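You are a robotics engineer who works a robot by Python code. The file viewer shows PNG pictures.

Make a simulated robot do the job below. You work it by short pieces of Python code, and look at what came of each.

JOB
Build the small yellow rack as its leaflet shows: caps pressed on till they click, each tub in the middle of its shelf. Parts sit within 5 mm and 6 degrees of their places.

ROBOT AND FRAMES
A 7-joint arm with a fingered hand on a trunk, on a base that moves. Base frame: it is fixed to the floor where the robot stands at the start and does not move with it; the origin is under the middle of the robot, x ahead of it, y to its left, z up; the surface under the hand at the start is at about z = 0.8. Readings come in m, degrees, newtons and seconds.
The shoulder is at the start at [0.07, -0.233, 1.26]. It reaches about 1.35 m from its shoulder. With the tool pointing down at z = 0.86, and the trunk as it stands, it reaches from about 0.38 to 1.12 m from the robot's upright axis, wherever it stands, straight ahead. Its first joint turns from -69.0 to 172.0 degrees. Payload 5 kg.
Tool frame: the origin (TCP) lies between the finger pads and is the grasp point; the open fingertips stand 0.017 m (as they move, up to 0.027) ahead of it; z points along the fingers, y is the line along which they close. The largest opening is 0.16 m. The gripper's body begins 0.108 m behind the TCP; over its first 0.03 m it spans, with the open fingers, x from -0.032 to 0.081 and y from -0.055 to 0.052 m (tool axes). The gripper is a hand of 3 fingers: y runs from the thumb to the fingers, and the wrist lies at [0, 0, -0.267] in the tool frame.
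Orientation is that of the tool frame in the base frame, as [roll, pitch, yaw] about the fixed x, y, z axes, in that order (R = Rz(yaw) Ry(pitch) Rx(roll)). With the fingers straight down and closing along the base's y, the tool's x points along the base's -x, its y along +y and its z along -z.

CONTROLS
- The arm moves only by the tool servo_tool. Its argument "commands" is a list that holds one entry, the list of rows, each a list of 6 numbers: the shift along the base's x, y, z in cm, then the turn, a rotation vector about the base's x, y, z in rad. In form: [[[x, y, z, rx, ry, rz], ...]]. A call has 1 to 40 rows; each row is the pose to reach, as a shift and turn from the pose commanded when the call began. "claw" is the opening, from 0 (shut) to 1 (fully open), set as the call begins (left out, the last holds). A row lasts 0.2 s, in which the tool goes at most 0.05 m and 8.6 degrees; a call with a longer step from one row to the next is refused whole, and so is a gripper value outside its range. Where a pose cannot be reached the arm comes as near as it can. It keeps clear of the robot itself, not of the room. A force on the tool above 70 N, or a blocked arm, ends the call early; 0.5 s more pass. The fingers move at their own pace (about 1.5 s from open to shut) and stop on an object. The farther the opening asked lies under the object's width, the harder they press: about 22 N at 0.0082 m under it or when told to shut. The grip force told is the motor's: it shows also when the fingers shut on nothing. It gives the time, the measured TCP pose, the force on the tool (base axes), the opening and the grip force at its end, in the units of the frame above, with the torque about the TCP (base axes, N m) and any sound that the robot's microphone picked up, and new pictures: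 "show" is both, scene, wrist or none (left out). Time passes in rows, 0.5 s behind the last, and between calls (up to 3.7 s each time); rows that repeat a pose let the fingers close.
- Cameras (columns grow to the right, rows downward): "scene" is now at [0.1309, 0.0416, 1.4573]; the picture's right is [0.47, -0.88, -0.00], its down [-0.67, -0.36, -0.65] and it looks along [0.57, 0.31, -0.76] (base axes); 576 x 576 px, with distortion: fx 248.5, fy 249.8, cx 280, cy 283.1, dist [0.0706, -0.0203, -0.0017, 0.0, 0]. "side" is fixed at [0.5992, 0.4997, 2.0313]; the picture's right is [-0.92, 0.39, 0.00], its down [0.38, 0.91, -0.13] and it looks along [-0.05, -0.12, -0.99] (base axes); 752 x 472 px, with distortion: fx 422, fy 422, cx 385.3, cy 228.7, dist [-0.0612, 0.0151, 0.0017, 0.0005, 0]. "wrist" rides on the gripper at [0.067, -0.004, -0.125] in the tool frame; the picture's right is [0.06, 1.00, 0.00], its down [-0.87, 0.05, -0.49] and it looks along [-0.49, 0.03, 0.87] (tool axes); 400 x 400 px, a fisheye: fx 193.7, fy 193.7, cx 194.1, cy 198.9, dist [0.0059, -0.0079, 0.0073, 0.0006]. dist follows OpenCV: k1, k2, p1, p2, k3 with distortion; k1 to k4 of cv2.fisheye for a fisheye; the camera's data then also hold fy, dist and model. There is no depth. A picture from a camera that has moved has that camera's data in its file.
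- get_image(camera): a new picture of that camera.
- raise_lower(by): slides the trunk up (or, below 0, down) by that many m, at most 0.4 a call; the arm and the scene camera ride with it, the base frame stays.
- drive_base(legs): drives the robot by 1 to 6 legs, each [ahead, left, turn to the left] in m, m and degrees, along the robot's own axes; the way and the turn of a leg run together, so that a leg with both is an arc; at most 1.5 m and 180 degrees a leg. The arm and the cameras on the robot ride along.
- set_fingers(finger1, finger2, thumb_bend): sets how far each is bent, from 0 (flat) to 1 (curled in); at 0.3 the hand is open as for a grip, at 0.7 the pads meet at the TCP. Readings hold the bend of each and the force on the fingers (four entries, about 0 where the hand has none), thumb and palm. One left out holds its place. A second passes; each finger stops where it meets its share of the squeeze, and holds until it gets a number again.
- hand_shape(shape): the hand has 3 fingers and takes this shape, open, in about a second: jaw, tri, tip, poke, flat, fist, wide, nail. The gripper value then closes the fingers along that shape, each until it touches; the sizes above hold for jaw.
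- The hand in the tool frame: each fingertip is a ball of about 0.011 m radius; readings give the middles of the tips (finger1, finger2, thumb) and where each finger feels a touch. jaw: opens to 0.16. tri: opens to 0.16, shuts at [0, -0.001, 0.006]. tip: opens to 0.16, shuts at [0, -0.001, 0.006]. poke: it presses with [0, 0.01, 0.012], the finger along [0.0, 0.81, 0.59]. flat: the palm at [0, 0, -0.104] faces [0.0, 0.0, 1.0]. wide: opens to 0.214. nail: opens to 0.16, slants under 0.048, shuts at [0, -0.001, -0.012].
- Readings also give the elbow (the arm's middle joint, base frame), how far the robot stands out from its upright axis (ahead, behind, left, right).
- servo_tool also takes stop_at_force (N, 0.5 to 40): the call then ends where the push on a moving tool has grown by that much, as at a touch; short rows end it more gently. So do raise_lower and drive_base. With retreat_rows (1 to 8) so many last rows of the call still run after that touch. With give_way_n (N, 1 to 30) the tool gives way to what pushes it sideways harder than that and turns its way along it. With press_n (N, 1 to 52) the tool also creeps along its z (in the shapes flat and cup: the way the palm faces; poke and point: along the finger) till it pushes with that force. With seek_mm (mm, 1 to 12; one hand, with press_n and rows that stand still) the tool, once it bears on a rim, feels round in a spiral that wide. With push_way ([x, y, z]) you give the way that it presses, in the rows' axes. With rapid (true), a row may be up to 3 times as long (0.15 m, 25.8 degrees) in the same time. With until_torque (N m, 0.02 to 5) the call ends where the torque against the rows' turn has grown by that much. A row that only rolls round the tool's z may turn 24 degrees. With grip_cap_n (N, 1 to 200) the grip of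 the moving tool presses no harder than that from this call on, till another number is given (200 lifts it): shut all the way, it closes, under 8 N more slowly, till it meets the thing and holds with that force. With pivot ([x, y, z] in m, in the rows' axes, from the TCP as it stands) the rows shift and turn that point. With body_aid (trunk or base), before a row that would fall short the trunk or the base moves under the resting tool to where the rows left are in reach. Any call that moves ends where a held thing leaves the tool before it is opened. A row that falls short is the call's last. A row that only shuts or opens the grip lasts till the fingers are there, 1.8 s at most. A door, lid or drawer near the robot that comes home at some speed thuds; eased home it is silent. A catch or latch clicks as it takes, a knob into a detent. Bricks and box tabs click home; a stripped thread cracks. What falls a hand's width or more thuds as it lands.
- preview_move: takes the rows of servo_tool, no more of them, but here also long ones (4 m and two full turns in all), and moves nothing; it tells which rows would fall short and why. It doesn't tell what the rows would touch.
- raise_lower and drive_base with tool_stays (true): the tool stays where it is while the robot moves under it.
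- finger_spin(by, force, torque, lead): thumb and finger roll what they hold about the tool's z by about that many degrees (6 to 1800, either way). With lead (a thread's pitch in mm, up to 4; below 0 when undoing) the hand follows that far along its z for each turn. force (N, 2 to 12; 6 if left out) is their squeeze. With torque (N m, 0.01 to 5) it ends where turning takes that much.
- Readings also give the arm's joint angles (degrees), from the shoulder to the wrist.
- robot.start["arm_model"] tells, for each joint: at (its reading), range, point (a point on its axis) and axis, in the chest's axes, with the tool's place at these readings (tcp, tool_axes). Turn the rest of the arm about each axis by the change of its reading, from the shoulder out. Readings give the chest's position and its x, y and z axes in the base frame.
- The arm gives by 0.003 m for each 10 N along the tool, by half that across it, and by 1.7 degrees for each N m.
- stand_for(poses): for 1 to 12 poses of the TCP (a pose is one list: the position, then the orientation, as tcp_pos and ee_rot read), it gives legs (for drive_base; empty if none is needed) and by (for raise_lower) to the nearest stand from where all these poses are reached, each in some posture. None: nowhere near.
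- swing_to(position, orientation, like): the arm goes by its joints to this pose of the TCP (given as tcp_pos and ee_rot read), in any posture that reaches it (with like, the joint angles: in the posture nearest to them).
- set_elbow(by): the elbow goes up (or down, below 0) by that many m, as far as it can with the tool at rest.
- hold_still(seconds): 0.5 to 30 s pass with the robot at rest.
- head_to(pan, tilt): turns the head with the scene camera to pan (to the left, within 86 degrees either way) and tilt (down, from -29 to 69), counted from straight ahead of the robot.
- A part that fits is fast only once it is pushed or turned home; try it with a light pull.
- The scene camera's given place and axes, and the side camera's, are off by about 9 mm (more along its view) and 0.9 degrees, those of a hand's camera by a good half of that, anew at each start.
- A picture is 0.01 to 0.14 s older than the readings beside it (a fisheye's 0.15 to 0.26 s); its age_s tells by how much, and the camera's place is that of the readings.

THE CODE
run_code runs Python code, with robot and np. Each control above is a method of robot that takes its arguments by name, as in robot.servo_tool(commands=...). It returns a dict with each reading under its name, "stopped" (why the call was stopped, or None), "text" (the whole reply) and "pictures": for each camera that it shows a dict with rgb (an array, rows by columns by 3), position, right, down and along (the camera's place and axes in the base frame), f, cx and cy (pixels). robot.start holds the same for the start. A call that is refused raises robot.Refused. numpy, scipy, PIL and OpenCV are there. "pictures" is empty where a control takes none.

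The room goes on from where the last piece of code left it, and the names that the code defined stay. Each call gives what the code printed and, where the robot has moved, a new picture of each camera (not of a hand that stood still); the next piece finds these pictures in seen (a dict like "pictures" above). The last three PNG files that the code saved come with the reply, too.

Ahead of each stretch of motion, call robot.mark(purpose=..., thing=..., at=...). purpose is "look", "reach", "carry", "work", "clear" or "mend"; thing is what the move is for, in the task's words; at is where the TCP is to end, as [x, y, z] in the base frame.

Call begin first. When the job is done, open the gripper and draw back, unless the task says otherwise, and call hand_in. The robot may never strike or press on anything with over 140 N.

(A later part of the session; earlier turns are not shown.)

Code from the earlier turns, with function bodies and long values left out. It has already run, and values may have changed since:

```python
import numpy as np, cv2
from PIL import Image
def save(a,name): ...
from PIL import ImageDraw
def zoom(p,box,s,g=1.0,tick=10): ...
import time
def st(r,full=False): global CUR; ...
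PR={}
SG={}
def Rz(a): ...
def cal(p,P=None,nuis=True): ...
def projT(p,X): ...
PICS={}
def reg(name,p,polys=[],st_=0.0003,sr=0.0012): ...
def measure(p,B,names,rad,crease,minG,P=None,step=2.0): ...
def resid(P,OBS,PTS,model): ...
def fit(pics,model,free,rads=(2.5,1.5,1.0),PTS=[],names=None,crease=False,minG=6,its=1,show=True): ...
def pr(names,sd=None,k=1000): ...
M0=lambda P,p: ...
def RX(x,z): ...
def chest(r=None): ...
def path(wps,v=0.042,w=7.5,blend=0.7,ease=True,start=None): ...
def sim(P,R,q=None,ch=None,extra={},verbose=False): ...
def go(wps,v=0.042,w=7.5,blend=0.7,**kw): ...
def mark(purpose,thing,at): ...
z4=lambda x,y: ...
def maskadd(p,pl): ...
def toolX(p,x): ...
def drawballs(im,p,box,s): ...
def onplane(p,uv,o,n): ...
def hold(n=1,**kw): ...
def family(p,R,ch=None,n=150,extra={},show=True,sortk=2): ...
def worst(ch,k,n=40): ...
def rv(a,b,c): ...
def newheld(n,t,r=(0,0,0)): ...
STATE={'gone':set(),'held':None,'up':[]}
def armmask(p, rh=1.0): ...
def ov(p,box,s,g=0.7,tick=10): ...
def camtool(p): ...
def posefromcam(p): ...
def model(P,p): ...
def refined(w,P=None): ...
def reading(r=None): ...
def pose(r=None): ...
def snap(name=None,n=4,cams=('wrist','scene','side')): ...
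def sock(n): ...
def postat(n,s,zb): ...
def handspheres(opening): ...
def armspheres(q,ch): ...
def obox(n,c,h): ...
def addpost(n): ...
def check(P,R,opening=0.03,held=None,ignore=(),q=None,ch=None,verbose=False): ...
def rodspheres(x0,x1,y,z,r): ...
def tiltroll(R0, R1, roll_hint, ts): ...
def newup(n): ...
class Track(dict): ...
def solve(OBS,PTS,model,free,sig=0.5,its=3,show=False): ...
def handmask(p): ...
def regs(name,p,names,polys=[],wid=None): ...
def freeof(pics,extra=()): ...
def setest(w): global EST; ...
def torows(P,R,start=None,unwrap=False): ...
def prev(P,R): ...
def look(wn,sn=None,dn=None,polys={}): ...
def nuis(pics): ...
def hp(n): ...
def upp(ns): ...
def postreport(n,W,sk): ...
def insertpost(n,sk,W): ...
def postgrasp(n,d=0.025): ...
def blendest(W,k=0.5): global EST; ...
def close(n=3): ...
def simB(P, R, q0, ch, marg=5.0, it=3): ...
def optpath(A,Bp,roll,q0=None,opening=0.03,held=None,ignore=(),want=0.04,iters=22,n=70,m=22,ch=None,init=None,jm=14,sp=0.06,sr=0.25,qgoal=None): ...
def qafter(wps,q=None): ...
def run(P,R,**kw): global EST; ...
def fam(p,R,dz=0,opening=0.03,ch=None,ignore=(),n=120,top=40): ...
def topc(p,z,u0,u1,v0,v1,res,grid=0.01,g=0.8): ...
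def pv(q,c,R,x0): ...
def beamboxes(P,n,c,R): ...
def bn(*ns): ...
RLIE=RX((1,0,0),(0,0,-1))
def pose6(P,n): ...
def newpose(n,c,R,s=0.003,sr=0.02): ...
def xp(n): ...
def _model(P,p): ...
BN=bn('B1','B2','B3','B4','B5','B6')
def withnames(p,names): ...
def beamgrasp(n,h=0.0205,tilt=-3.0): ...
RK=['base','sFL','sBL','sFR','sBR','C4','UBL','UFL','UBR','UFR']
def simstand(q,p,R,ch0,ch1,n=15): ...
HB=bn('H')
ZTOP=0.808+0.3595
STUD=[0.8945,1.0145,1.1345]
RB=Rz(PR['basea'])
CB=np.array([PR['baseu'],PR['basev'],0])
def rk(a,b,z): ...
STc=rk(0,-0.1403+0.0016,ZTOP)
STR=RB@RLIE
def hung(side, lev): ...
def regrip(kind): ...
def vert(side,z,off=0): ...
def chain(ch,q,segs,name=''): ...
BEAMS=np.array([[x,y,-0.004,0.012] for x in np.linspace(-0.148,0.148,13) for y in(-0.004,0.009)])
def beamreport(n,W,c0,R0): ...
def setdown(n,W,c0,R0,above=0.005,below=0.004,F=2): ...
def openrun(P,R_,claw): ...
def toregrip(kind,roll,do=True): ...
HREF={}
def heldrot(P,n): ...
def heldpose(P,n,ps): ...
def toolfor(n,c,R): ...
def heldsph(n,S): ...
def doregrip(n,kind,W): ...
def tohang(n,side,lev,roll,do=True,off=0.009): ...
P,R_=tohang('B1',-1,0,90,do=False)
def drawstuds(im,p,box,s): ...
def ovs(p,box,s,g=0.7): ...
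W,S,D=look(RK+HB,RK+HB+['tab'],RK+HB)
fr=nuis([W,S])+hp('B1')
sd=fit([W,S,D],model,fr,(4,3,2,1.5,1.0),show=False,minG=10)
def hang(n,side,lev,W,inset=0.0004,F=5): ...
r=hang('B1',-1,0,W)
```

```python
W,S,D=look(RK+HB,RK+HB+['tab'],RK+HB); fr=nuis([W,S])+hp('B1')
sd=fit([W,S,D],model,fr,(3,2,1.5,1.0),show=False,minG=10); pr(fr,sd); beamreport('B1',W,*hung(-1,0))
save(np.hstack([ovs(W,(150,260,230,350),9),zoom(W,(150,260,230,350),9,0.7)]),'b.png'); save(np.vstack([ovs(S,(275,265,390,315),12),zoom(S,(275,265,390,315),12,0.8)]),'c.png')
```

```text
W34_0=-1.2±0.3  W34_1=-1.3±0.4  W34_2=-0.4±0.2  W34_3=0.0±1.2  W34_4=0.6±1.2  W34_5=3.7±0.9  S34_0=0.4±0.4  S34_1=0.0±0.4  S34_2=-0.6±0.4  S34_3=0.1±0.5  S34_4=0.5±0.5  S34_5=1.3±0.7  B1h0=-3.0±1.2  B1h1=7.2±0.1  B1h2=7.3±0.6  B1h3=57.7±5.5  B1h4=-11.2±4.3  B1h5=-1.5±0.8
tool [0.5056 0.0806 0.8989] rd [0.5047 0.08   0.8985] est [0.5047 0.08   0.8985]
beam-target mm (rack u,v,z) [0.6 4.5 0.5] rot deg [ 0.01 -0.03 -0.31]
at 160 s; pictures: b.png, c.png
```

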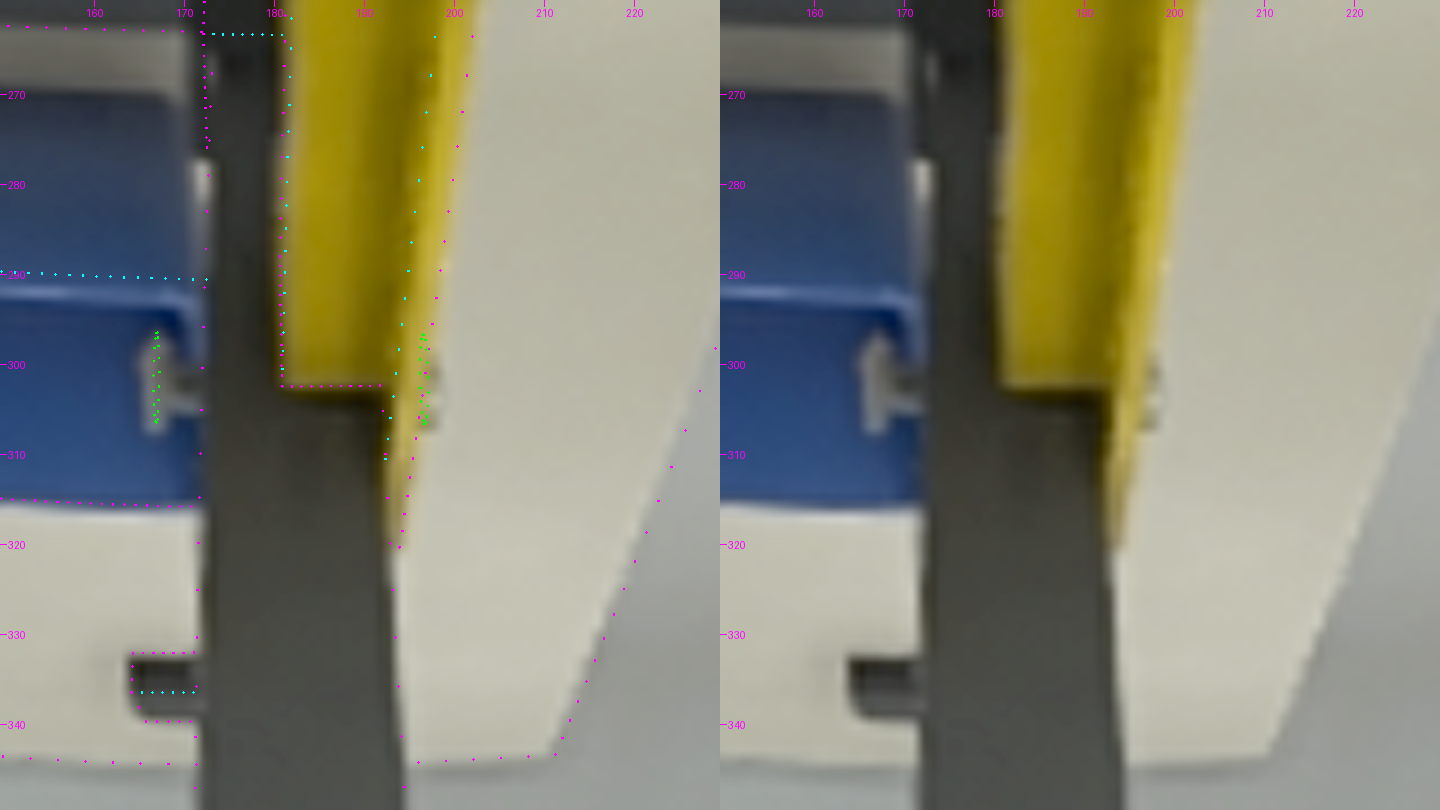

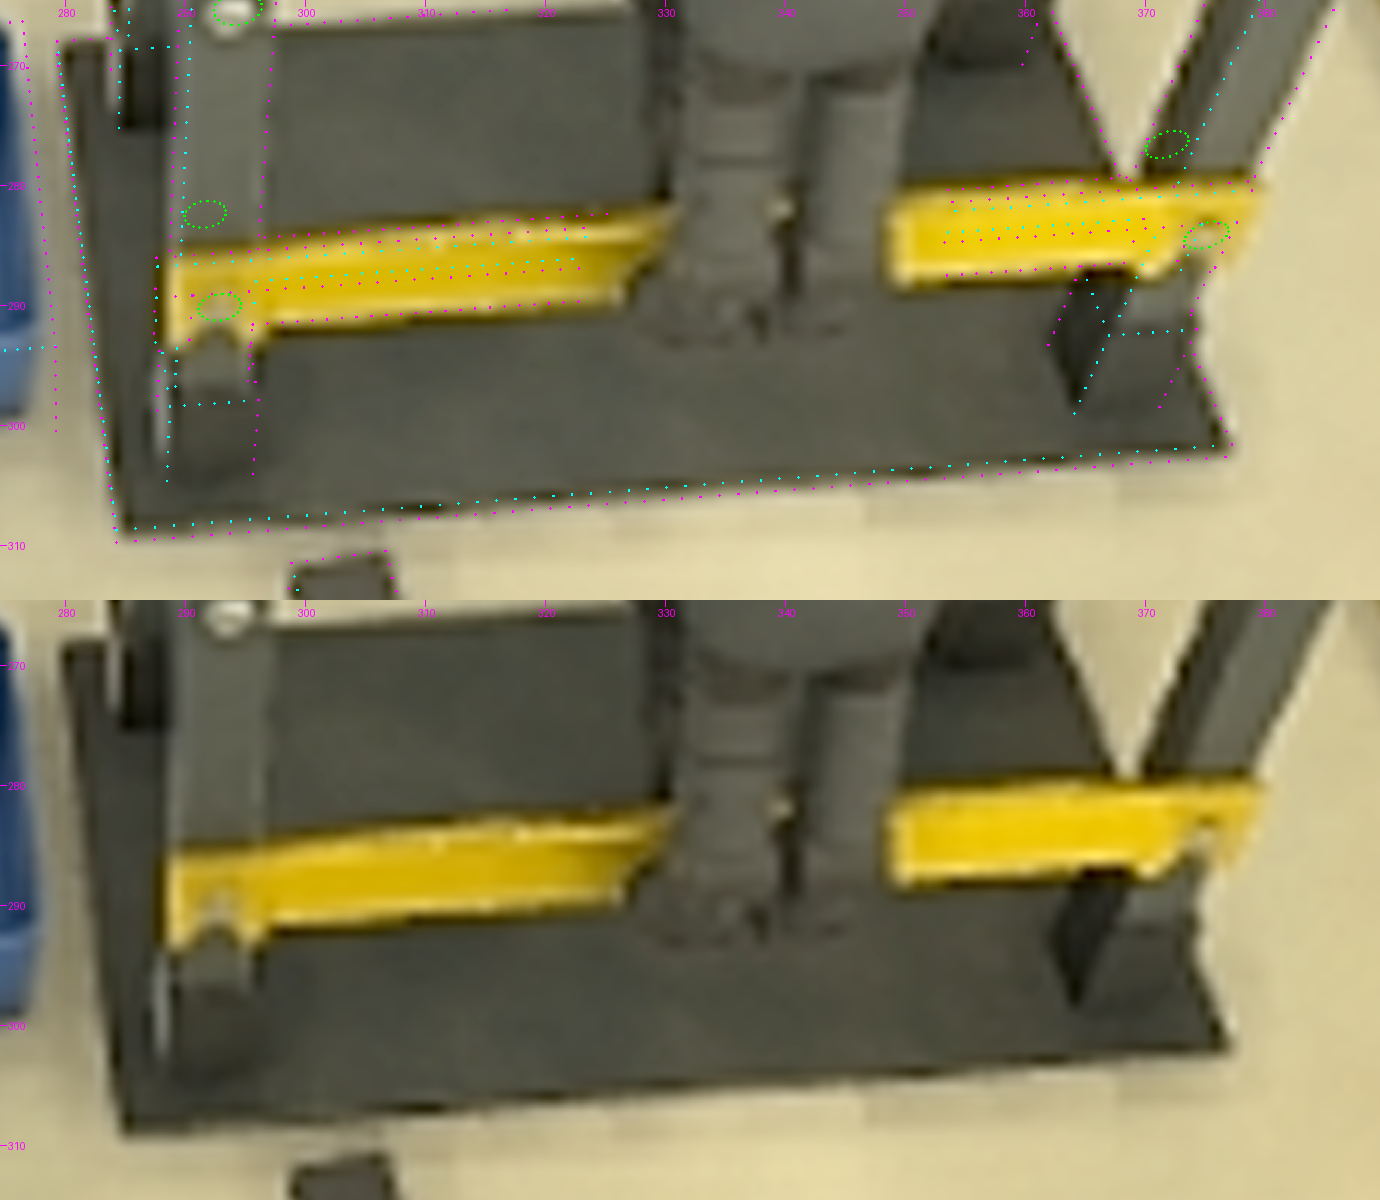

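```python
def addbeam(n,side,lev):
    c,Rb=hung(side,lev); obox('h'+n,c+[-side*0.0075,0,0.002],(0.009,0.155,0.018)); STATE['held']=None
    if n not in STATE['set']: STATE['set'].append(n)
    newpose(n,c,Rb,0.0015,0.01)
def bestpath(A,Bp,roll,q0,opening,held,inits,**kw):
    global _c; res=[]
    import io,contextlib
    for ini in inits:
        f=io.StringIO()
        with contextlib.redirect_stdout(f): m=optpath(A,Bp,roll,q0,opening,held,init=ini,**kw)
        res.append((float(f.getvalue().split()[-1]),m))
    print('costs',[c for c,m in res]); return min(res,key=lambda a:a[0])[1]
def ini(*d): return [list(x)+[0,0,0] for x in d]
def tobeam(n,roll,inits,up=0.045,do=True):
    p,R=pose(); g,Rg=beamgrasp(n,0.0195); h=g+[0,0,0.06]
    pre=[(p+[0,0,up],R,0.03)] if up else []
    mid=bestpath(pre[0][:2] if up else (p,R),(h,Rg),roll,qafter(pre) if up else None,0.04,None,inits,iters=25,n=70,m=20,want=0.03,sp=0.04,sr=0.2)
    P,R_=path(pre+mid,w=8.2); check(P[1:],R_[1:],0.04); ok=prev(P,R_)
    if ok and do: mark('reach','beam',g); return openrun(P,R_,0.25)
    return P,R_
addbeam('B1',-1,0)
P,R_=tobeam('B2',-90,[ini((-0.1,0,0.03),(-0.2,0,0.05),(-0.1,-0.03,0.03)),ini((0,0.03,0.22),(0,0,0.3),(0,-0.05,0.22))],do=False); print(P.round(3))
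```

```text
costs [1.94, 1.91]
rows 21 ik True margin (15, 2) qend [ -15.  108.  -21.  105.  -53.    6. -139.] elbow [ 0.31 -0.35  1.5 ]
   [(('hand', 'hB1'), (0.013, 0)), (('hand', 'UFR'), (0.028, 7)), (('hand', 'UBR'), (0.032, 12)), (('hand', 'beams'), (0.048, 20))]
every row is in reach
[[ 0.505  0.08   0.904]
 [ 0.505  0.08   0.925]
 [ 0.511  0.078  0.957]
 [ 0.524  0.074  0.994]
 [ 0.537  0.069  1.032]
 [ 0.549  0.061  1.069]
 [ 0.56   0.051  1.107]
 [ 0.568  0.037  1.144]
 [ 0.574  0.018  1.178]
 [ 0.576 -0.011  1.203]
 [ 0.574 -0.048  1.211]
 [ 0.571 -0.084  1.198]
 [ 0.569 -0.114  1.173]
 [ 0.568 -0.138  1.141]
 [ 0.569 -0.158  1.106]
 [ 0.573 -0.174  1.069]
 [ 0.577 -0.187  1.031]
 [ 0.584 -0.197  0.993]
 [ 0.592 -0.205  0.954]
 [ 0.601 -0.211  0.916]
 [ 0.608 -0.215  0.887]
 [ 0.609 -0.216  0.88 ]]
at 160 s; pictures: scene, wrist, side
```

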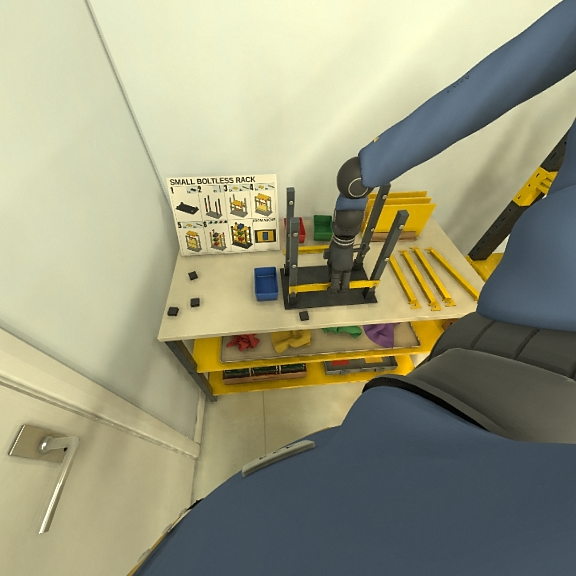

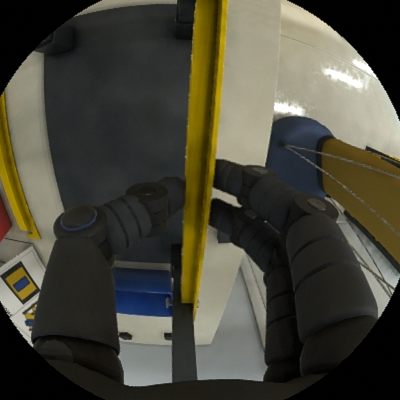

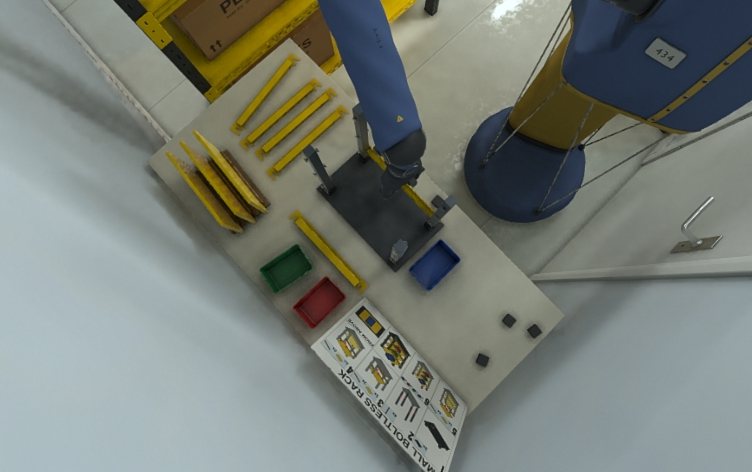

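```python
mark('reach','beam',beamgrasp('B2')[0]); r=openrun(P,R_,0.25)
```

```text
t 165.4 tcpT [ 0.6089 -0.2144  0.8829] rot [177.2, 0.0, 21.8] F [0.  0.3 0.1] M [0.01 0.02 0.02] w 0.04 g 0.1 q [-13.6, 108.9, -22.4, 105.9, -52.1, 5.9, -138.9] chz 1.3538 stopped None
   reading-est [-0.0006  0.0015  0.003 ] 0.2
at 165 s; pictures: scene, wrist, side
```

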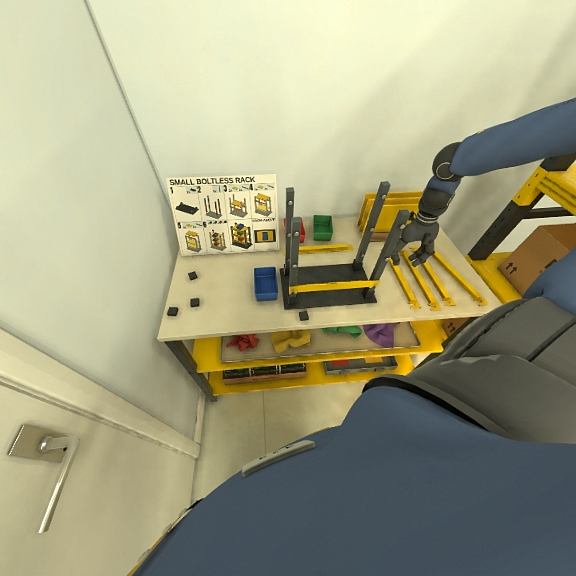

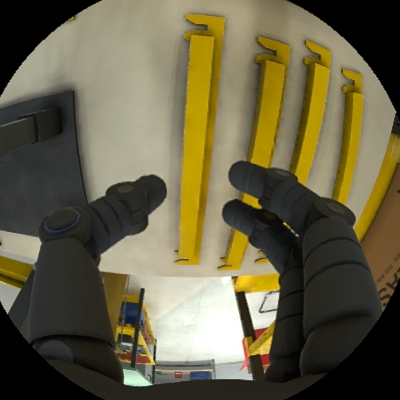

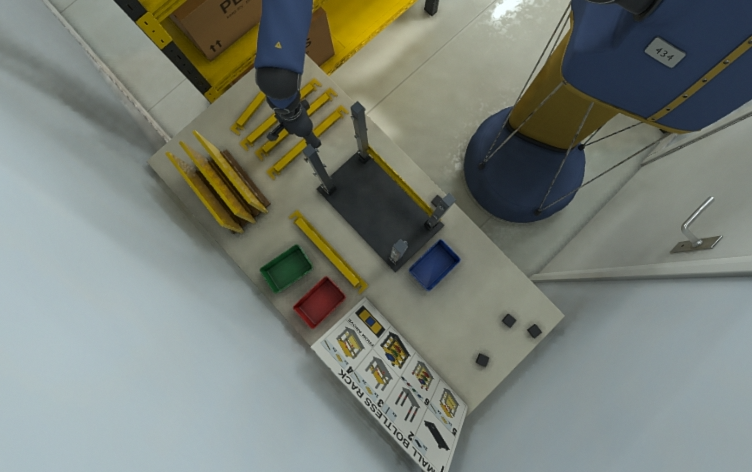

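```python
def pickbeam(n):
    global W,S,D
    W,S,D=look(RK+BN,RK+['tab'],RK+['tab']); fr=nuis([W,S])
    sd=fit([W,S],model,fr,(4,3,2),show=False,minG=10)
    for k in 'uva': SG[n+k]=(PR[n+k],0.003 if k!='a' else 0.02)
    fr+=[n+k for k in 'uva']; sd=fit([W,S],model,fr,(3,2,1.5,1.0),show=False,minG=10); pr(fr,sd); save(ov(W,(100,0,400,330),3,0.9),'a.png')
    blendest(W,0.8); g,Rg=beamgrasp(n,0.0195); mark('reach','beam',g)
    r=go([(g+[0,0,0.02],Rg,0.025),(g+[0,0,0.005],Rg,0.01)],claw=0.185)
    r=go([(g-[0,0,0.004],Rg)],v=0.0015,blend=0,stop_at_force=2)
    if not r['stopped']: print('no touch'); return None
    if r['tcp_pos'][2]>0.823: print('high touch'); return None
    p,R=pose(); r=run(np.array([p-[0,0,0.0005]]*2),np.array([R]*2)); r=close(1); print(r['fingertips']); return r
r=pickbeam('B2')
```

```text
W35_0=1.9±0.3  W35_1=-1.2±0.3  W35_2=-0.7±0.2  W35_3=-0.7±1.1  W35_4=3.8±0.9  W35_5=-0.5±0.8  S35_0=-0.1±0.4  S35_1=-0.1±0.4  S35_2=0.0±0.4  S35_3=0.1±0.5  S35_4=0.2±0.4  S35_5=0.3±0.6  B2u=606.3±0.3  B2v=-216.6±0.1  B2a=11.8±1.3
t 167.1 tcpT [ 0.6039 -0.2158  0.8248] rot [177.2, -0.1, 21.8] F [ 0.8 -0.7 -0.8] M [-0.03  0.04  0.  ] w 0.0303 g 0.1 q [-19.8, 103.9, -17.7, 103.7, -52.0, 1.8, -140.6] chz 1.3538 stopped None
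t 168.6 tcpT [ 0.604  -0.2157  0.8198] rot [177.2, -0.1, 21.8] F [-1.4  0.4  0.7] M [-0.03 -0.01  0.  ] w 0.0303 g 0.1 q [-20.5, 103.4, -17.1, 103.2, -52.1, 1.6, -140.9] chz 1.3538 stopped stopped in row 5: the force on the tool changed by as much as was asked; the commanded pose now lies on the row's line, as far along as the tool got
t 169.2 tcpT [ 0.606  -0.2146  0.8211] rot [177.2, -0.1, 21.8] F [-0.4  0.3  0.5] M [ 0.03 -0.   -0.02] w 0.0303 g 0.1 q [-20.7, 103.4, -16.7, 103.2, -52.2, 1.6, -140.9] chz 1.3538 stopped None
t 170.3 tcpT [ 0.6059 -0.2149  0.8213] rot [177.1, -0.2, 21.6] F [0.7 1.  1.2] M [-0.04 -0.02 -0.01] w 0.0184 g 22.0 q [-20.8, 103.4, -16.6, 103.2, -52.3, 1.5, -140.8] chz 1.3538 stopped None
   mean force [0.27, -0.11, 0.81]
  touch [[0.0159, 0.0198, 0.0175], [-0.0151, 0.0117, 0.0054], [-0.0001, -0.0083, 0.0056]] [8.1, 6.1, 0.0, 0.0, 14.2, 0.0]
[[0.015, 0.0209, 0.0067], [-0.0155, 0.0194, 0.0059], [-0.0005, -0.0174, 0.0047]]
at 170 s; pictures: scene, wrist, side, a.png
```

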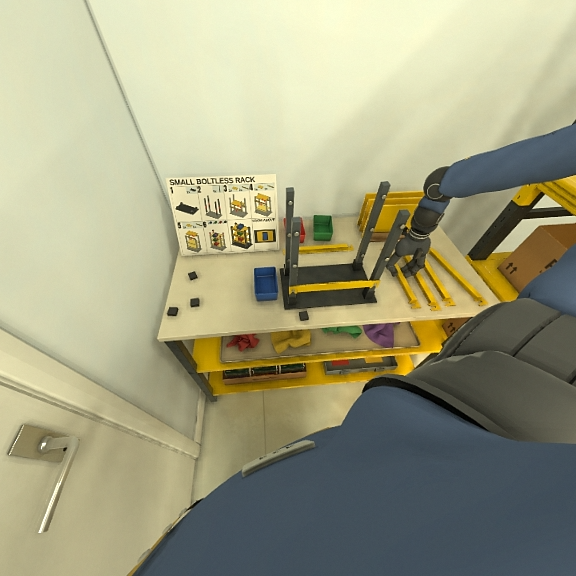

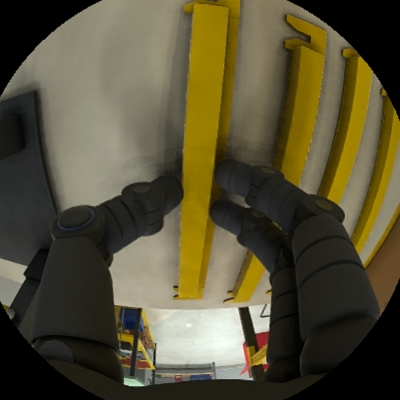

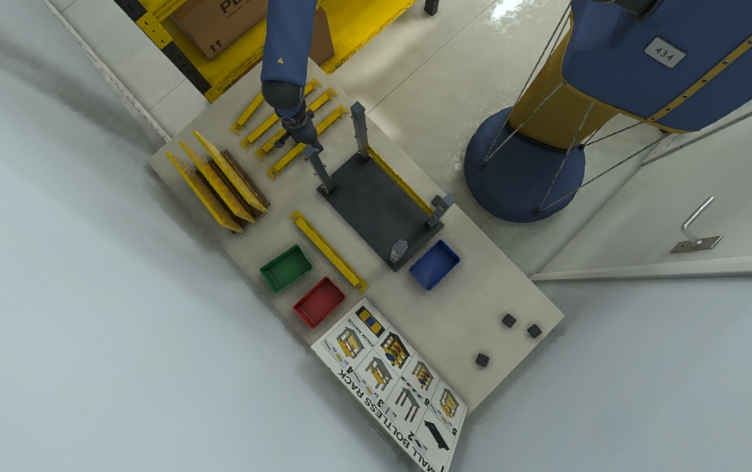

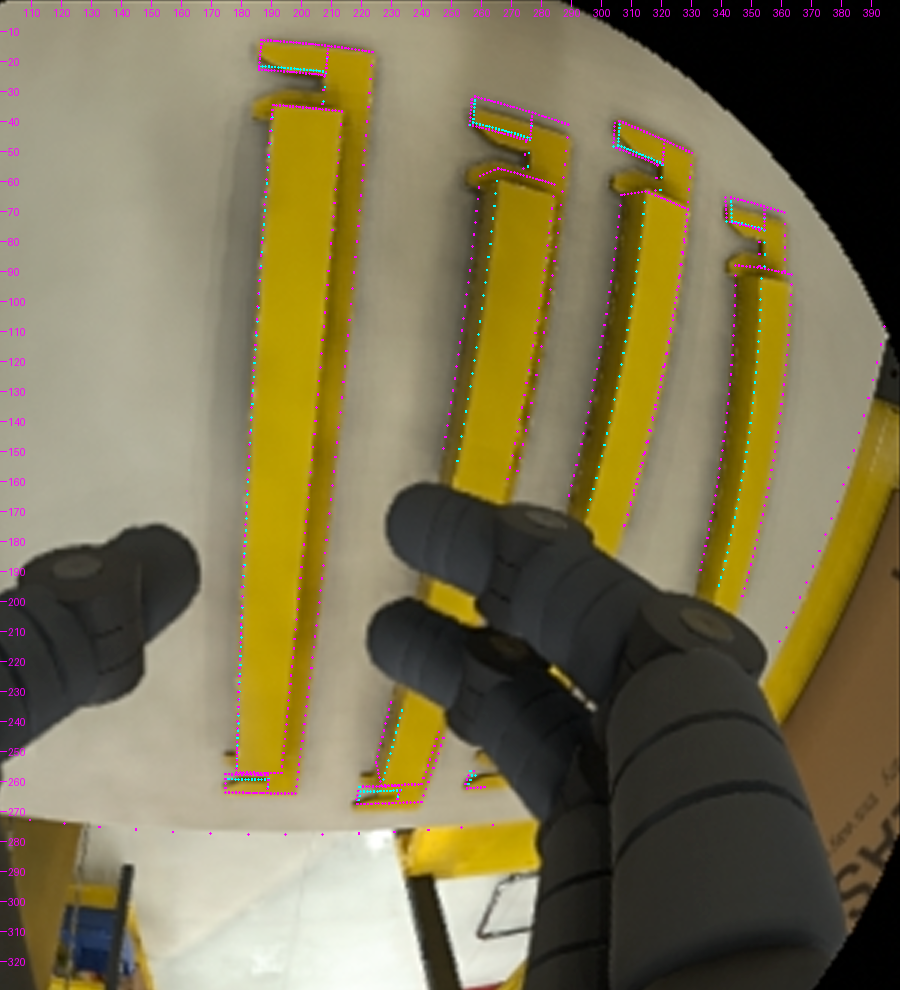

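```python
def tostation(n,inits=None,roll=0):
    STATE['gone'].add(n); STATE['held']=n; HREF.pop(n,None); newheld(n,(0,-0.0005,0.019),(0.06,0,0)); SG[n+'h3']=(0.08,0.15)
    p,R=pose(); tp=toolfor(n,STc+[0,0,0.016],STR); HS_=heldsph(n,BEAMS)
    pre=[(p+[0,0,0.012],R,0.006),(p+[0,0,0.04],R,0.016)]
    if inits is None: wps=pre+[(np.array([0.59,min(-0.135,(p[1]-0.135)/2),1.15]),tp[1],0.036),(tp[0]+[0,-0.04,0.028],tp[1],0.03),(*tp,0.018)]
    else: wps=pre+bestpath(pre[1][:2],(tp[0]+[0,0,0.018],tp[1]),roll,qafter(pre),0.02,HS_,inits,iters=25,n=70,m=18,want=0.03,sp=0.04,sr=0.15)+[(*tp,0.018)]
    P,R_=path(wps,v=0.036,w=7); check(P[3:],R_[3:],0.02,HS_); ok=prev(P,R_)
    if ok: mark('carry','beam',tp[0]-[0,0,0.016]); r=run(P,R_); print(r.get('touch'),r['finger forces']); return r
def measure_held(n,c0,R0,names,show=True):
    global W,S,D
    W,S,D=look(names,names+['tab'],names); fr=nuis([W,S])+hp(n)
    sd=fit([W,S,D],model,fr,(4,3,2,1.5,1.0),show=False,minG=10); pr(fr,sd); beamreport(n,W,c0,R0)
    if show: save(ovs(W,(0,0,400,400),3),'a.png')
r=tostation('B2')
```

```text
rows 18 ik True margin (15, 2) qend [  -3.  132.   -7.  119.  -62.   29. -121.] elbow [ 0.24 -0.26  1.72]
   [(('held', 'beams'), (0.003, 0)), (('held', 'UBR'), (0.008, 17)), (('held', 'UFR'), (0.008, 17)), (('hand', 'beams'), (0.014, 0)), (('held', 'table'), (0.018, 0)), (('hand', 'table'), (0.029, 0)), (('held', 'stand'), (0.036, 0))]
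every row is in reach
t 174.8 tcpT [ 0.5852 -0.0597  1.202 ] rot [176.6, -0.4, 21.3] F [-0.6 -0.1 -1.2] M [ 0.01 -0.   -0.04] w 0.0179 g 22.2 q [-1.8, 132.4, -8.6, 119.2, -61.3, 28.9, -121.5] chz 1.3536 stopped None
[[0.0154, 0.0177, 0.0177], [-0.0149, 0.0116, 0.0057], [0.0003, -0.0094, 0.0045]] [10.6, 8.3, 0.0, 0.1, 18.9, 0.0]
at 175 s; pictures: scene, wrist, side
```

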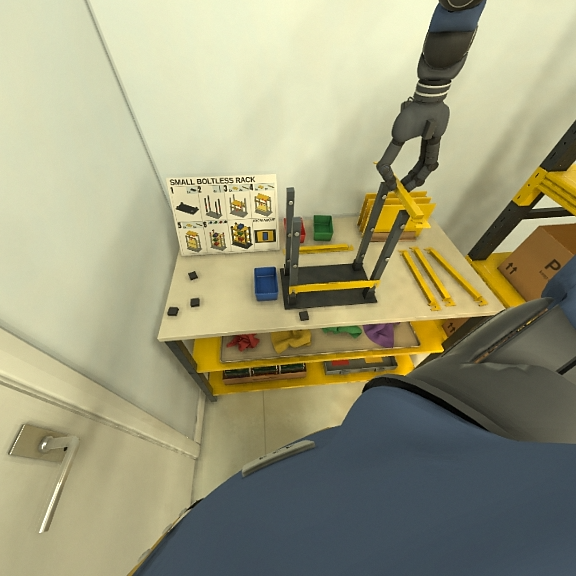

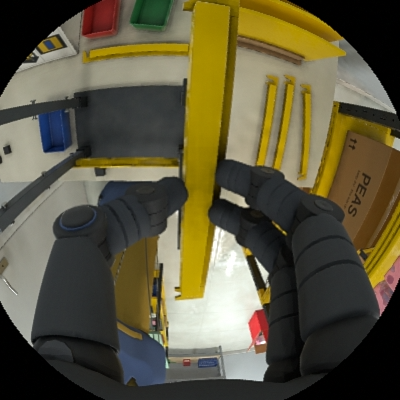

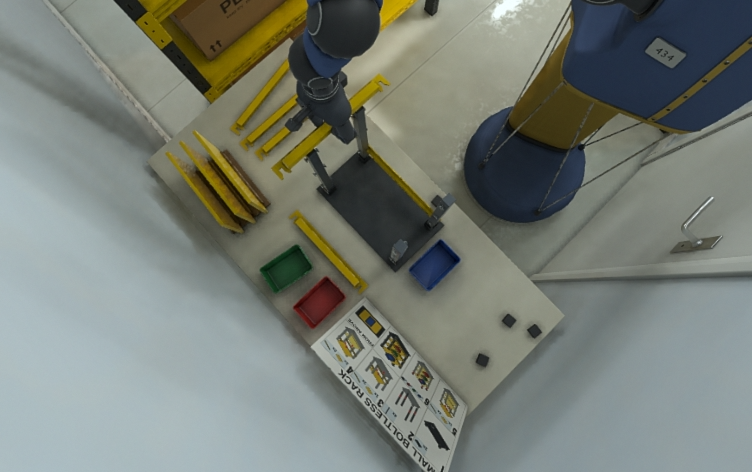

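```python
measure_held('B2',STc,STR,RK+HB+bn('B1','B6'))
```

```text
W36_0=0.1±0.3  W36_1=-2.2±0.4  W36_2=-0.3±0.4  W36_3=2.3±0.7  W36_4=3.3±0.9  W36_5=1.9±0.9  S36_0=-0.2±0.4  S36_1=-0.0±0.4  S36_2=-0.1±0.4  S36_3=0.1±0.5  S36_4=0.2±0.4  S36_5=0.2±0.6  B2h0=-1.5±0.4  B2h1=-0.5±0.1  B2h2=17.4±0.3  B2h3=150.1±7.4  B2h4=10.9±3.2  B2h5=-1.4±0.9
tool [ 0.5867 -0.0587  1.2029] rd [ 0.5852 -0.0597  1.202 ] est [ 0.5836 -0.0583  1.2025]
beam-target mm (rack u,v,z) [ 1.7 -0.5 18. ] rot deg [ 4.94 -0.89  0.06]
at 175 s; pictures: a.png
```

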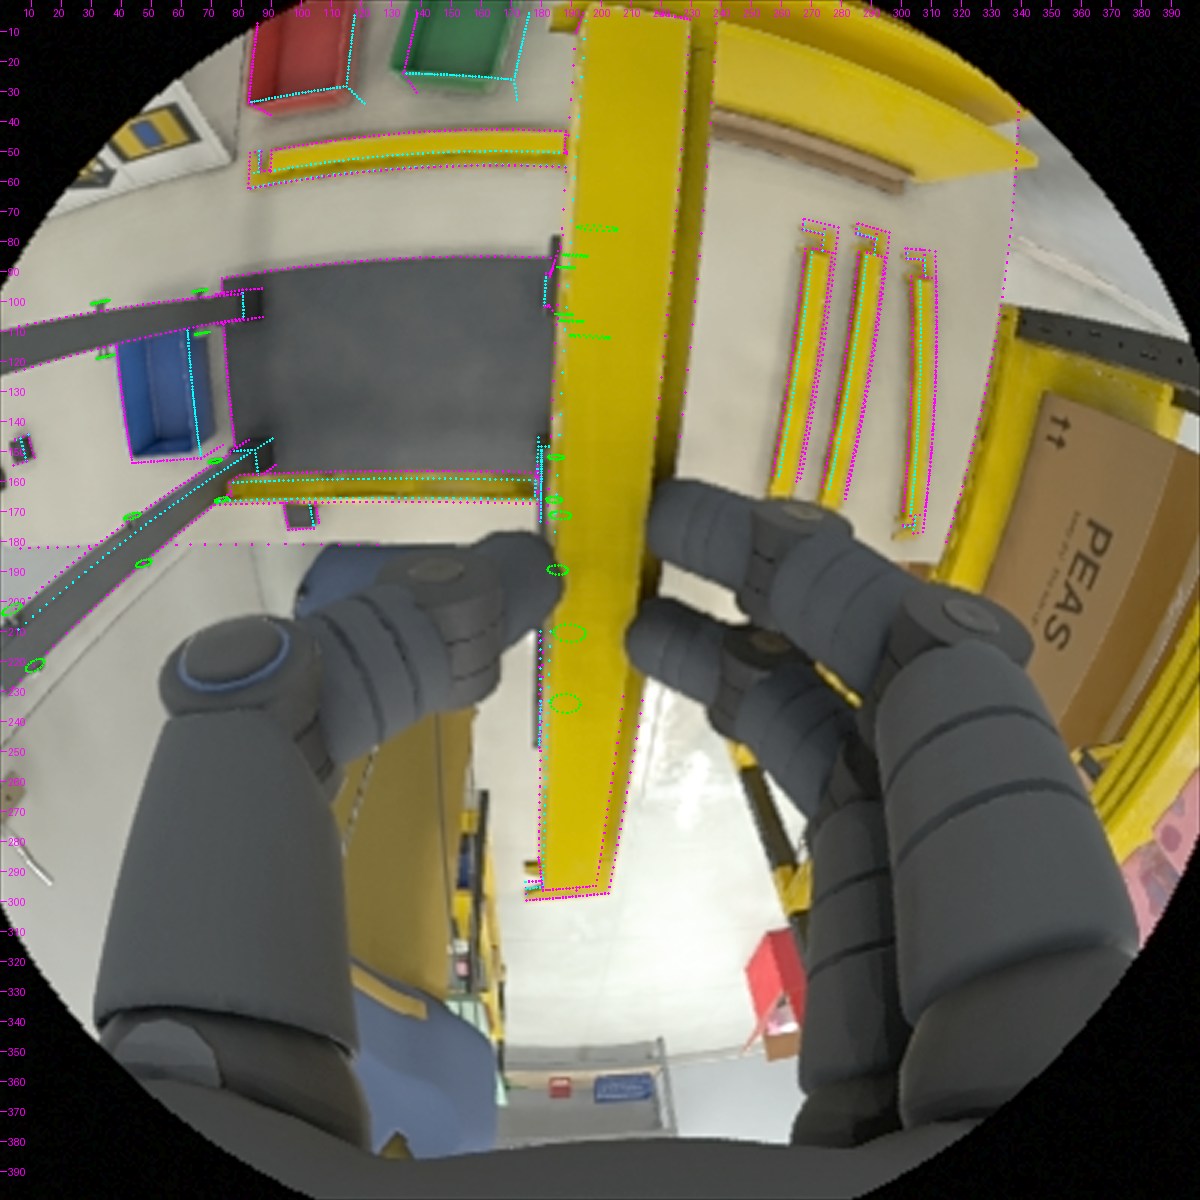

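```python
r=setdown('B2',W,STc,STR)
if r['stopped']:
    r=toregrip('B',180)
    if r: STATE['held']=None; STATE['set'].append('B2'); newpose('B2',STc,STR,(0.004,0.004,0.001),(0.005,0.005,0.03))
```

```text
t 176.1 tcpT [ 0.5833 -0.0572  1.1909] rot [171.9, 0.4, 21.4] F [ 0.3  0.2 -1.4] M [-0.02  0.01 -0.01] w 0.0179 g 22.3 q [-6.3, 134.4, -6.5, 120.0, -62.0, 26.9, -119.5] chz 1.3536 stopped None
t 177.3 tcpT [ 0.5851 -0.0579  1.1864] rot [171.9, 0.5, 21.3] F [ 0.7  0.3 -0.9] M [-0.   -0.01 -0.03] w 0.0179 g 21.8 q [-6.5, 134.2, -6.5, 120.0, -61.9, 26.6, -119.4] chz 1.3536 stopped stopped in row 4: the force on the tool changed by as much as was asked; the commanded pose now lies on the row's line, as far along as the tool got
  rest offset [-0.2 -1.   1.6] [[0.0152, 0.0192, 0.0182], [-0.0153, 0.0112, 0.0054], [0.0001, -0.0101, 0.0048]]
opt cost 1.78
rows 27 ik True margin (12, 2) qend [ 115.  112. -116.   96.  -41.   76.   46.] elbow [ 0.1  -0.45  1.26]
   [(('hand', 'onTop'), (0.011, 0)), (('hand', 'UBR'), (0.043, 0)), (('hand', 'UFR'), (0.044, 18))]
every row is in reach
t 184.4 tcpT [ 0.5842 -0.1131  1.1755] rot [90.4, 0.0, -158.5] F [-0.2  0.6  0.3] M [-0.02  0.02  0.02] w 0.0396 g 0.0 q [105.9, 111.3, -112.6, 96.9, -27.8, 77.2, 54.5] chz 1.3556 stopped None
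at 184 s; pictures: scene, wrist, side
```

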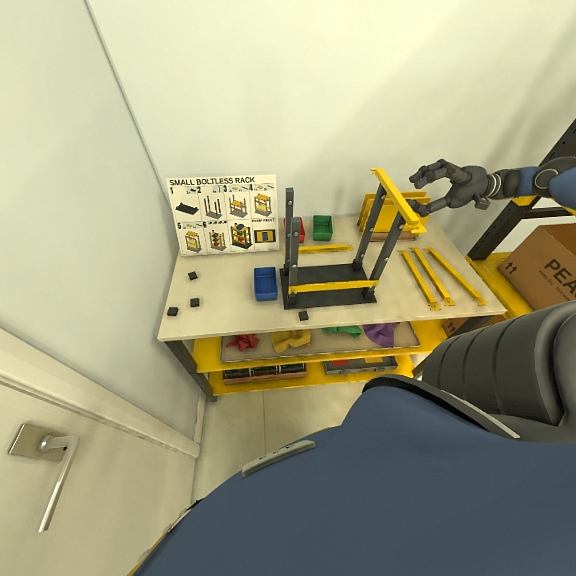

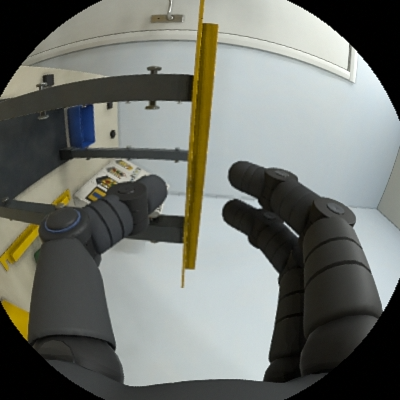

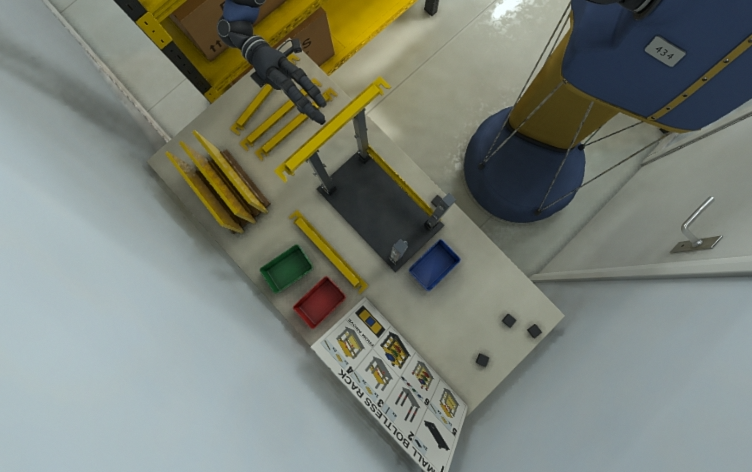

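```python
W,S,D=look(RK+bn('B2'),RK+bn('B2')+['tab'],RK+bn('B2')); W37,S37,D37=W,S,D
FIX=['tab','base','sFL','sBL','sFR','sBR','C1','C2','C3','C4','UBL','UFL','UBR','UFR']
ids=['S0','S1','D0','W0','W1','W4','W6','S6','W21','S21','W23','S23','D23','W24','W27','S27','W28','S28','D28','W31','S31','W32','W33','W35','S35','W36','W37','S37','D37']
pics=[]
for k in ids:
    p=PICS[k]; nm=[n for n in FIX if not(n=='tab' and p['cam']=='wrist' and k not in('W0','W1'))]
    if k in('S0','S1','D0','W0','W1'): nm+=['P2','P3','P4']
    pics.append(withnames(p,nm))
for n in('BL','FL','BR','FR'):
    for k,s_ in (('tu',0.002),('tv',0.002),('du',0.0004),('dv',0.0004),('dz',0.0005)): SG[n+k]=(0,s_); PR[n+k]=0
for k in ids:
    if k[0]=='W':
        for i in range(6): SG[f'{k}_{i}']=(0,0.0008 if i<3 else 0.0015)
fr=[f'{c}{i}' for c in('scene','side','wrist') for i in range(6)]+['zt','baseu','basev','basea','baseL','baseW','baseH','su','sv','sW','sH','pL','pW','cW','cH','tabu','tabv','taba','tabL','tabW']+[f'{o}{k}' for o in('C1','C2','C3','C4','P2','P3','P4') for k in 'uva']+upp(['BL','FL','BR','FR'])
OLDP=dict(PR); t0=time.time()
sd=fit(pics,model,fr+nuis(pics),(2,1.2,1.0),show=True); print(time.time()-t0); pr(fr,sd)
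for p in pics:
    if p['cam']=='wrist': pr([f"{p['id']}_{i}" for i in range(6)])
```

```text
n 10668 mad 0.158
n 10470 mad 0.139
n 10408 mad 0.139
13.608276128768921
scene0=-4.9±0.7  scene1=-2.9±0.7  scene2=-4.3±0.7  scene3=-4.9±0.8  scene4=-3.6±0.8  scene5=-4.9±0.7  side0=7.0±1.0  side1=-0.2±1.3  side2=5.8±1.0  side3=3.4±1.0  side4=3.3±0.8  side5=-10.4±0.7  wrist0=-1.0±0.3  wrist1=-2.0±0.3  wrist2=11.7±0.4  wrist3=-3.1±0.7  wrist4=1.2±0.6  wrist5=1.0±0.7  zt=800.1±0.5  baseu=581.9±0.3  basev=80.7±0.3  basea=9.2±0.7  baseL=199.4±0.2  baseW=339.7±0.3  baseH=6.0±0.3  su=70.0±0.2  sv=140.6±0.2  sW=27.9±0.2  sH=45.3±0.4  pL=358.9±0.4  pW=21.2±0.0  cW=28.5±0.2  cH=13.5±0.3  tabu=705.8±0.3  tabv=81.7±0.4  taba=8.7±0.8  tabL=590.6±0.6  tabW=1196.6±1.1  C1u=668.9±0.5  C1v=598.8±0.6  C1a=406.8±15.5  C2u=536.5±0.4  C2v=573.1±0.6  C2a=90.0±14.5  C3u=504.1±0.5  C3v=644.4±0.6  C3a=-108.9±16.1  C4u=446.8±0.3  C4v=184.8±0.4  C4a=76.4±13.7  P2u=598.0±0.6  P2v=450.0±0.5  P2a=3149.2±1.7  P3u=594.3±0.6  P3v=507.5±0.5  P3a=9.4±1.3  P4u=729.7±0.4  P4v=116.4±0.5  P4a=-1583.7±1.6  BLtu=0.4±1.0  BLtv=-0.1±1.1  BLdu=-0.4±0.2  BLdv=-1.4±0.3  BLdz=-0.1±0.4  FLtu=0.7±1.0  FLtv=-0.6±1.1  FLdu=-0.1±0.2  FLdv=0.1±0.2  FLdz=0.2±0.4  BRtu=1.0±0.9  BRtv=-0.1±0.9  BRdu=-0.2±0.2  BRdv=-0.0±0.2  BRdz=-0.1±0.3  FRtu=-0.1±1.0  FRtv=0.5±1.0  FRdu=-0.0±0.2  FRdv=-0.1±0.2  FRdz=0.1±0.3
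W0_0=0.3  W0_1=0.8  W0_2=0.3  W0_3=-1.3  W0_4=-1.1  W0_5=0.2
W1_0=0.3  W1_1=0.1  W1_2=-0.0  W1_3=-0.1  W1_4=0.5  W1_5=-1.0
W4_0=-0.1  W4_1=-0.7  W4_2=1.2  W4_3=0.1  W4_4=0.2  W4_5=0.9
W6_0=-0.5  W6_1=0.1  W6_2=-0.1  W6_3=-0.2  W6_4=-0.3  W6_5=0.5
W21_0=-1.9  W21_1=-0.6  W21_2=0.3  W21_3=0.7  W21_4=-1.3  W21_5=1.6
W23_0=0.0  W23_1=-0.1  W23_2=0.0  W23_3=0.1  W23_4=0.4  W23_5=0.6
W24_0=-0.9  W24_1=0.6  W24_2=-0.0  W24_3=-0.2  W24_4=-1.0  W24_5=-1.2
W27_0=-0.6  W27_1=-0.5  W27_2=0.2  W27_3=0.4  W27_4=-0.2  W27_5=0.5
W28_0=-1.4  W28_1=1.3  W28_2=-0.4  W28_3=-1.6  W28_4=-1.7  W28_5=-0.0
W31_0=1.2  W31_1=-1.3  W31_2=-1.5  W31_3=0.4  W31_4=0.3  W31_5=1.6
W32_0=0.8  W32_1=0.2  W32_2=-0.5  W32_3=-0.3  W32_4=1.3  W32_5=3.1
W33_0=0.4  W33_1=0.3  W33_2=0.2  W33_3=0.4  W33_4=0.6  W33_5=-0.0
W35_0=1.0  W35_1=-0.2  W35_2=0.1  W35_3=-0.3  W35_4=0.5  W35_5=-0.1
W36_0=1.6  W36_1=-0.9  W36_2=0.0  W36_3=0.8  W36_4=0.8  W36_5=1.2
W37_0=-0.3  W37_1=0.8  W37_2=0.5  W37_3=0.9  W37_4=1.0  W37_5=-7.8
at 184 s; pictures: none, as the robot has not moved
```

```python
print(RB, CB, STc, STR)
RB=Rz(PR['basea']); CB=np.array([PR['baseu'],PR['basev'],0.0]); STc=rk(0,-0.1403+0.0016,ZTOP); STR=RB@RLIE
print(CB,STc)
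sd=fit([W,S,D],model,nuis([W,S])+xp('B2'),(4,3,2,1.5,1.0),show=False,minG=10)
print({k:round(PR[k],4) for k in xp('B2')}, {k:round(PR[k],4) for k in nuis([W])})
print(pose6('B2') if True else None)
import inspect
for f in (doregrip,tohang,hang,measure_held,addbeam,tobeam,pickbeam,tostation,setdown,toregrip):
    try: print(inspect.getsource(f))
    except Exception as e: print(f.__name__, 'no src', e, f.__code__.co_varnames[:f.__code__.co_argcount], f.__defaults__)
```

```text
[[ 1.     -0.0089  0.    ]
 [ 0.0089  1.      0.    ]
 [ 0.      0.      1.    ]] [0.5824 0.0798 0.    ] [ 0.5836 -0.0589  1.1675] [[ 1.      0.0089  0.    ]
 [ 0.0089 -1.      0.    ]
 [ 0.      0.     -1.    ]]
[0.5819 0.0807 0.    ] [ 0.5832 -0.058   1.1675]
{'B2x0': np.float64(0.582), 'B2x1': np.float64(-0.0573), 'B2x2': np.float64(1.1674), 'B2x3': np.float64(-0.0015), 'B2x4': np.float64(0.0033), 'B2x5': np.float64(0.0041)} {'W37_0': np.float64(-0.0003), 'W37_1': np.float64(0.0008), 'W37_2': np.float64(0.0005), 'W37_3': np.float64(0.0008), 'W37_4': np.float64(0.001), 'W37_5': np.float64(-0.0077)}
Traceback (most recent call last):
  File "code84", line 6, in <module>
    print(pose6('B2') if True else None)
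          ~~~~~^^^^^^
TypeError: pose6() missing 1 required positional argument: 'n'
at 184 s; pictures: none, as the robot has not moved
```

```python
import inspect
g,Rg=doregrip('B2','B',W); print(g, CUR['opening'] if 'opening' in CUR else CUR.keys())
r=tohang('B2',+1,0,-90)
print(type(r))
```

```text
t 185.8 tcpT [ 0.5794 -0.0627  1.1753] rot [90.4, -0.5, -158.3] F [0.6 0.3 0.3] M [-0.04  0.01  0.  ] w 0.0336 g 0.0 q [110.9, 111.9, -116.5, 102.0, -25.6, 71.7, 58.3] chz 1.3556 stopped None
t 187.5 tcpT [ 0.5794 -0.0627  1.1756] rot [90.4, -0.5, -158.3] F [-0.2  0.3  0.9] M [ 0.02 -0.01 -0.02] w 0.0128 g 22.3 q [110.9, 111.9, -116.5, 102.0, -25.6, 71.7, 58.3] chz 1.3539 stopped None
   mean force [0.11, 0.15, 0.21]
  touch [[0.015, 0.0081, 0.0064], [-0.0148, 0.0084, 0.0055], [0.0001, -0.0076, 0.0039]] [10.2, 9.5, 0.0, 0.0, 19.3, 0.0]
[ 0.5821 -0.0633  1.1749] dict_keys(['stopped', 'text', 'time_s', 'tcp_pos', 'ee_rot', 'wrist_force', 'mean force', 'torque', 'width', 'grip_force', 'shape', 'bend', 'finger forces', 'fingertips', 'touch', 'joint angles', 'elbow', "joints allow a turn about the tool's z of", 'trunk travel left (down, up)', 'robot x, y, heading', 'stands out', 'chest position', 'chest axes', 'head pan, tilt', 'pictures'])
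opt cost 1.56
rows 26 ik True margin (11, 5) qend [-48. 129.  15. 109. -46.  12. -19.] elbow [ 0.46 -0.17  1.57]
   [(('held', 'UBL'), (-0.012, 25)), (('held', 'UBR'), (-0.012, 25)), (('held', 'UFR'), (0.011, 0)), (('hand', 'UBR'), (0.035, 25)), (('hand', 'UFR'), (0.038, 0)), (('held', 'sBL'), (0.058, 25)), (('held', 'sBR'), (0.058, 25))]
every row is in reach
t 194.0 tcpT [0.6674 0.0802 0.9285] rot [180.0, 0.1, -68.8] F [ 0.3 -0.6 -1.8] M [ 0.01 -0.03 -0.02] w 0.0127 g 21.9 q [-45.7, 130.1, 12.1, 110.4, -43.5, 12.2, -18.7] chz 1.3528 stopped None
<class 'dict'>
at 194 s; pictures: scene, wrist, side
```

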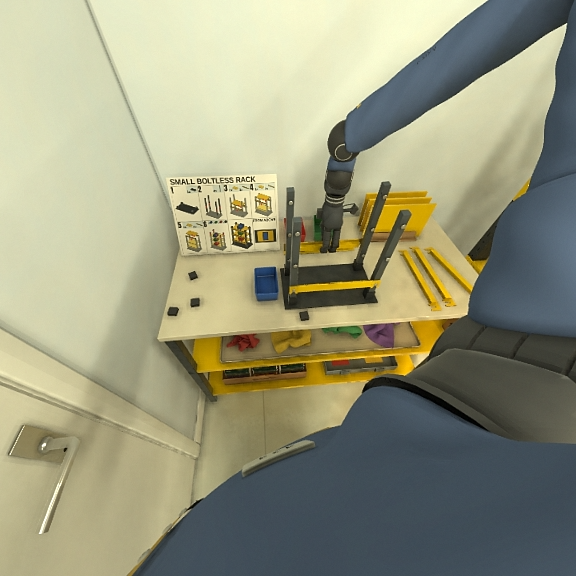

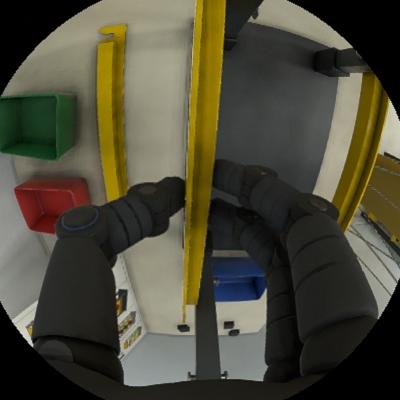

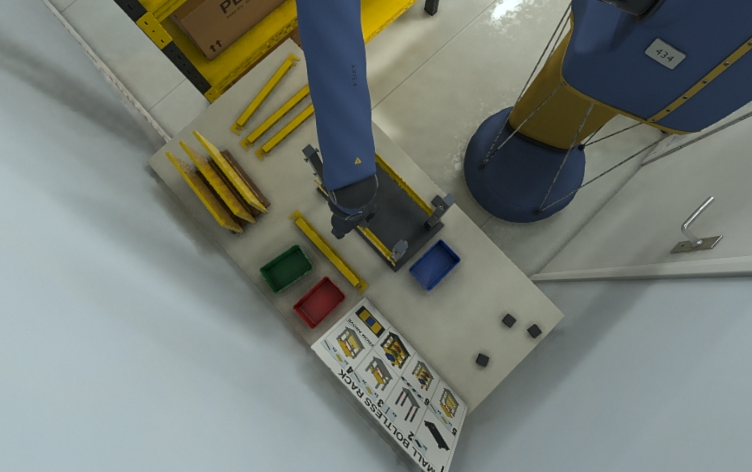

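```python
measure_held('B2',*hung(1,0),RK+HB)
save(ovs(S,(270,170,420,320),6),'b.png')
```

```text
W38_0=-2.3±0.2  W38_1=1.3±0.4  W38_2=-0.3±0.3  W38_3=-2.3±1.1  W38_4=-1.1±1.1  W38_5=-0.7±0.7  S38_0=0.0±0.4  S38_1=-0.1±0.4  S38_2=0.0±0.4  S38_3=0.0±0.5  S38_4=0.1±0.5  S38_5=0.4±0.6  B2h0=-2.5±1.3  B2h1=-5.0±0.2  B2h2=6.4±0.7  B2h3=-68.0±14.4  B2h4=-15.3±5.7  B2h5=-7.9±0.7
tool [0.6714 0.0817 0.9295] rd [0.6674 0.0802 0.9285] est [0.6684 0.0815 0.9275]
beam-target mm (rack u,v,z) [ 9.5  2.6 31.7] rot deg [1.12 3.93 0.21]
at 194 s; pictures: a.png, b.png
```

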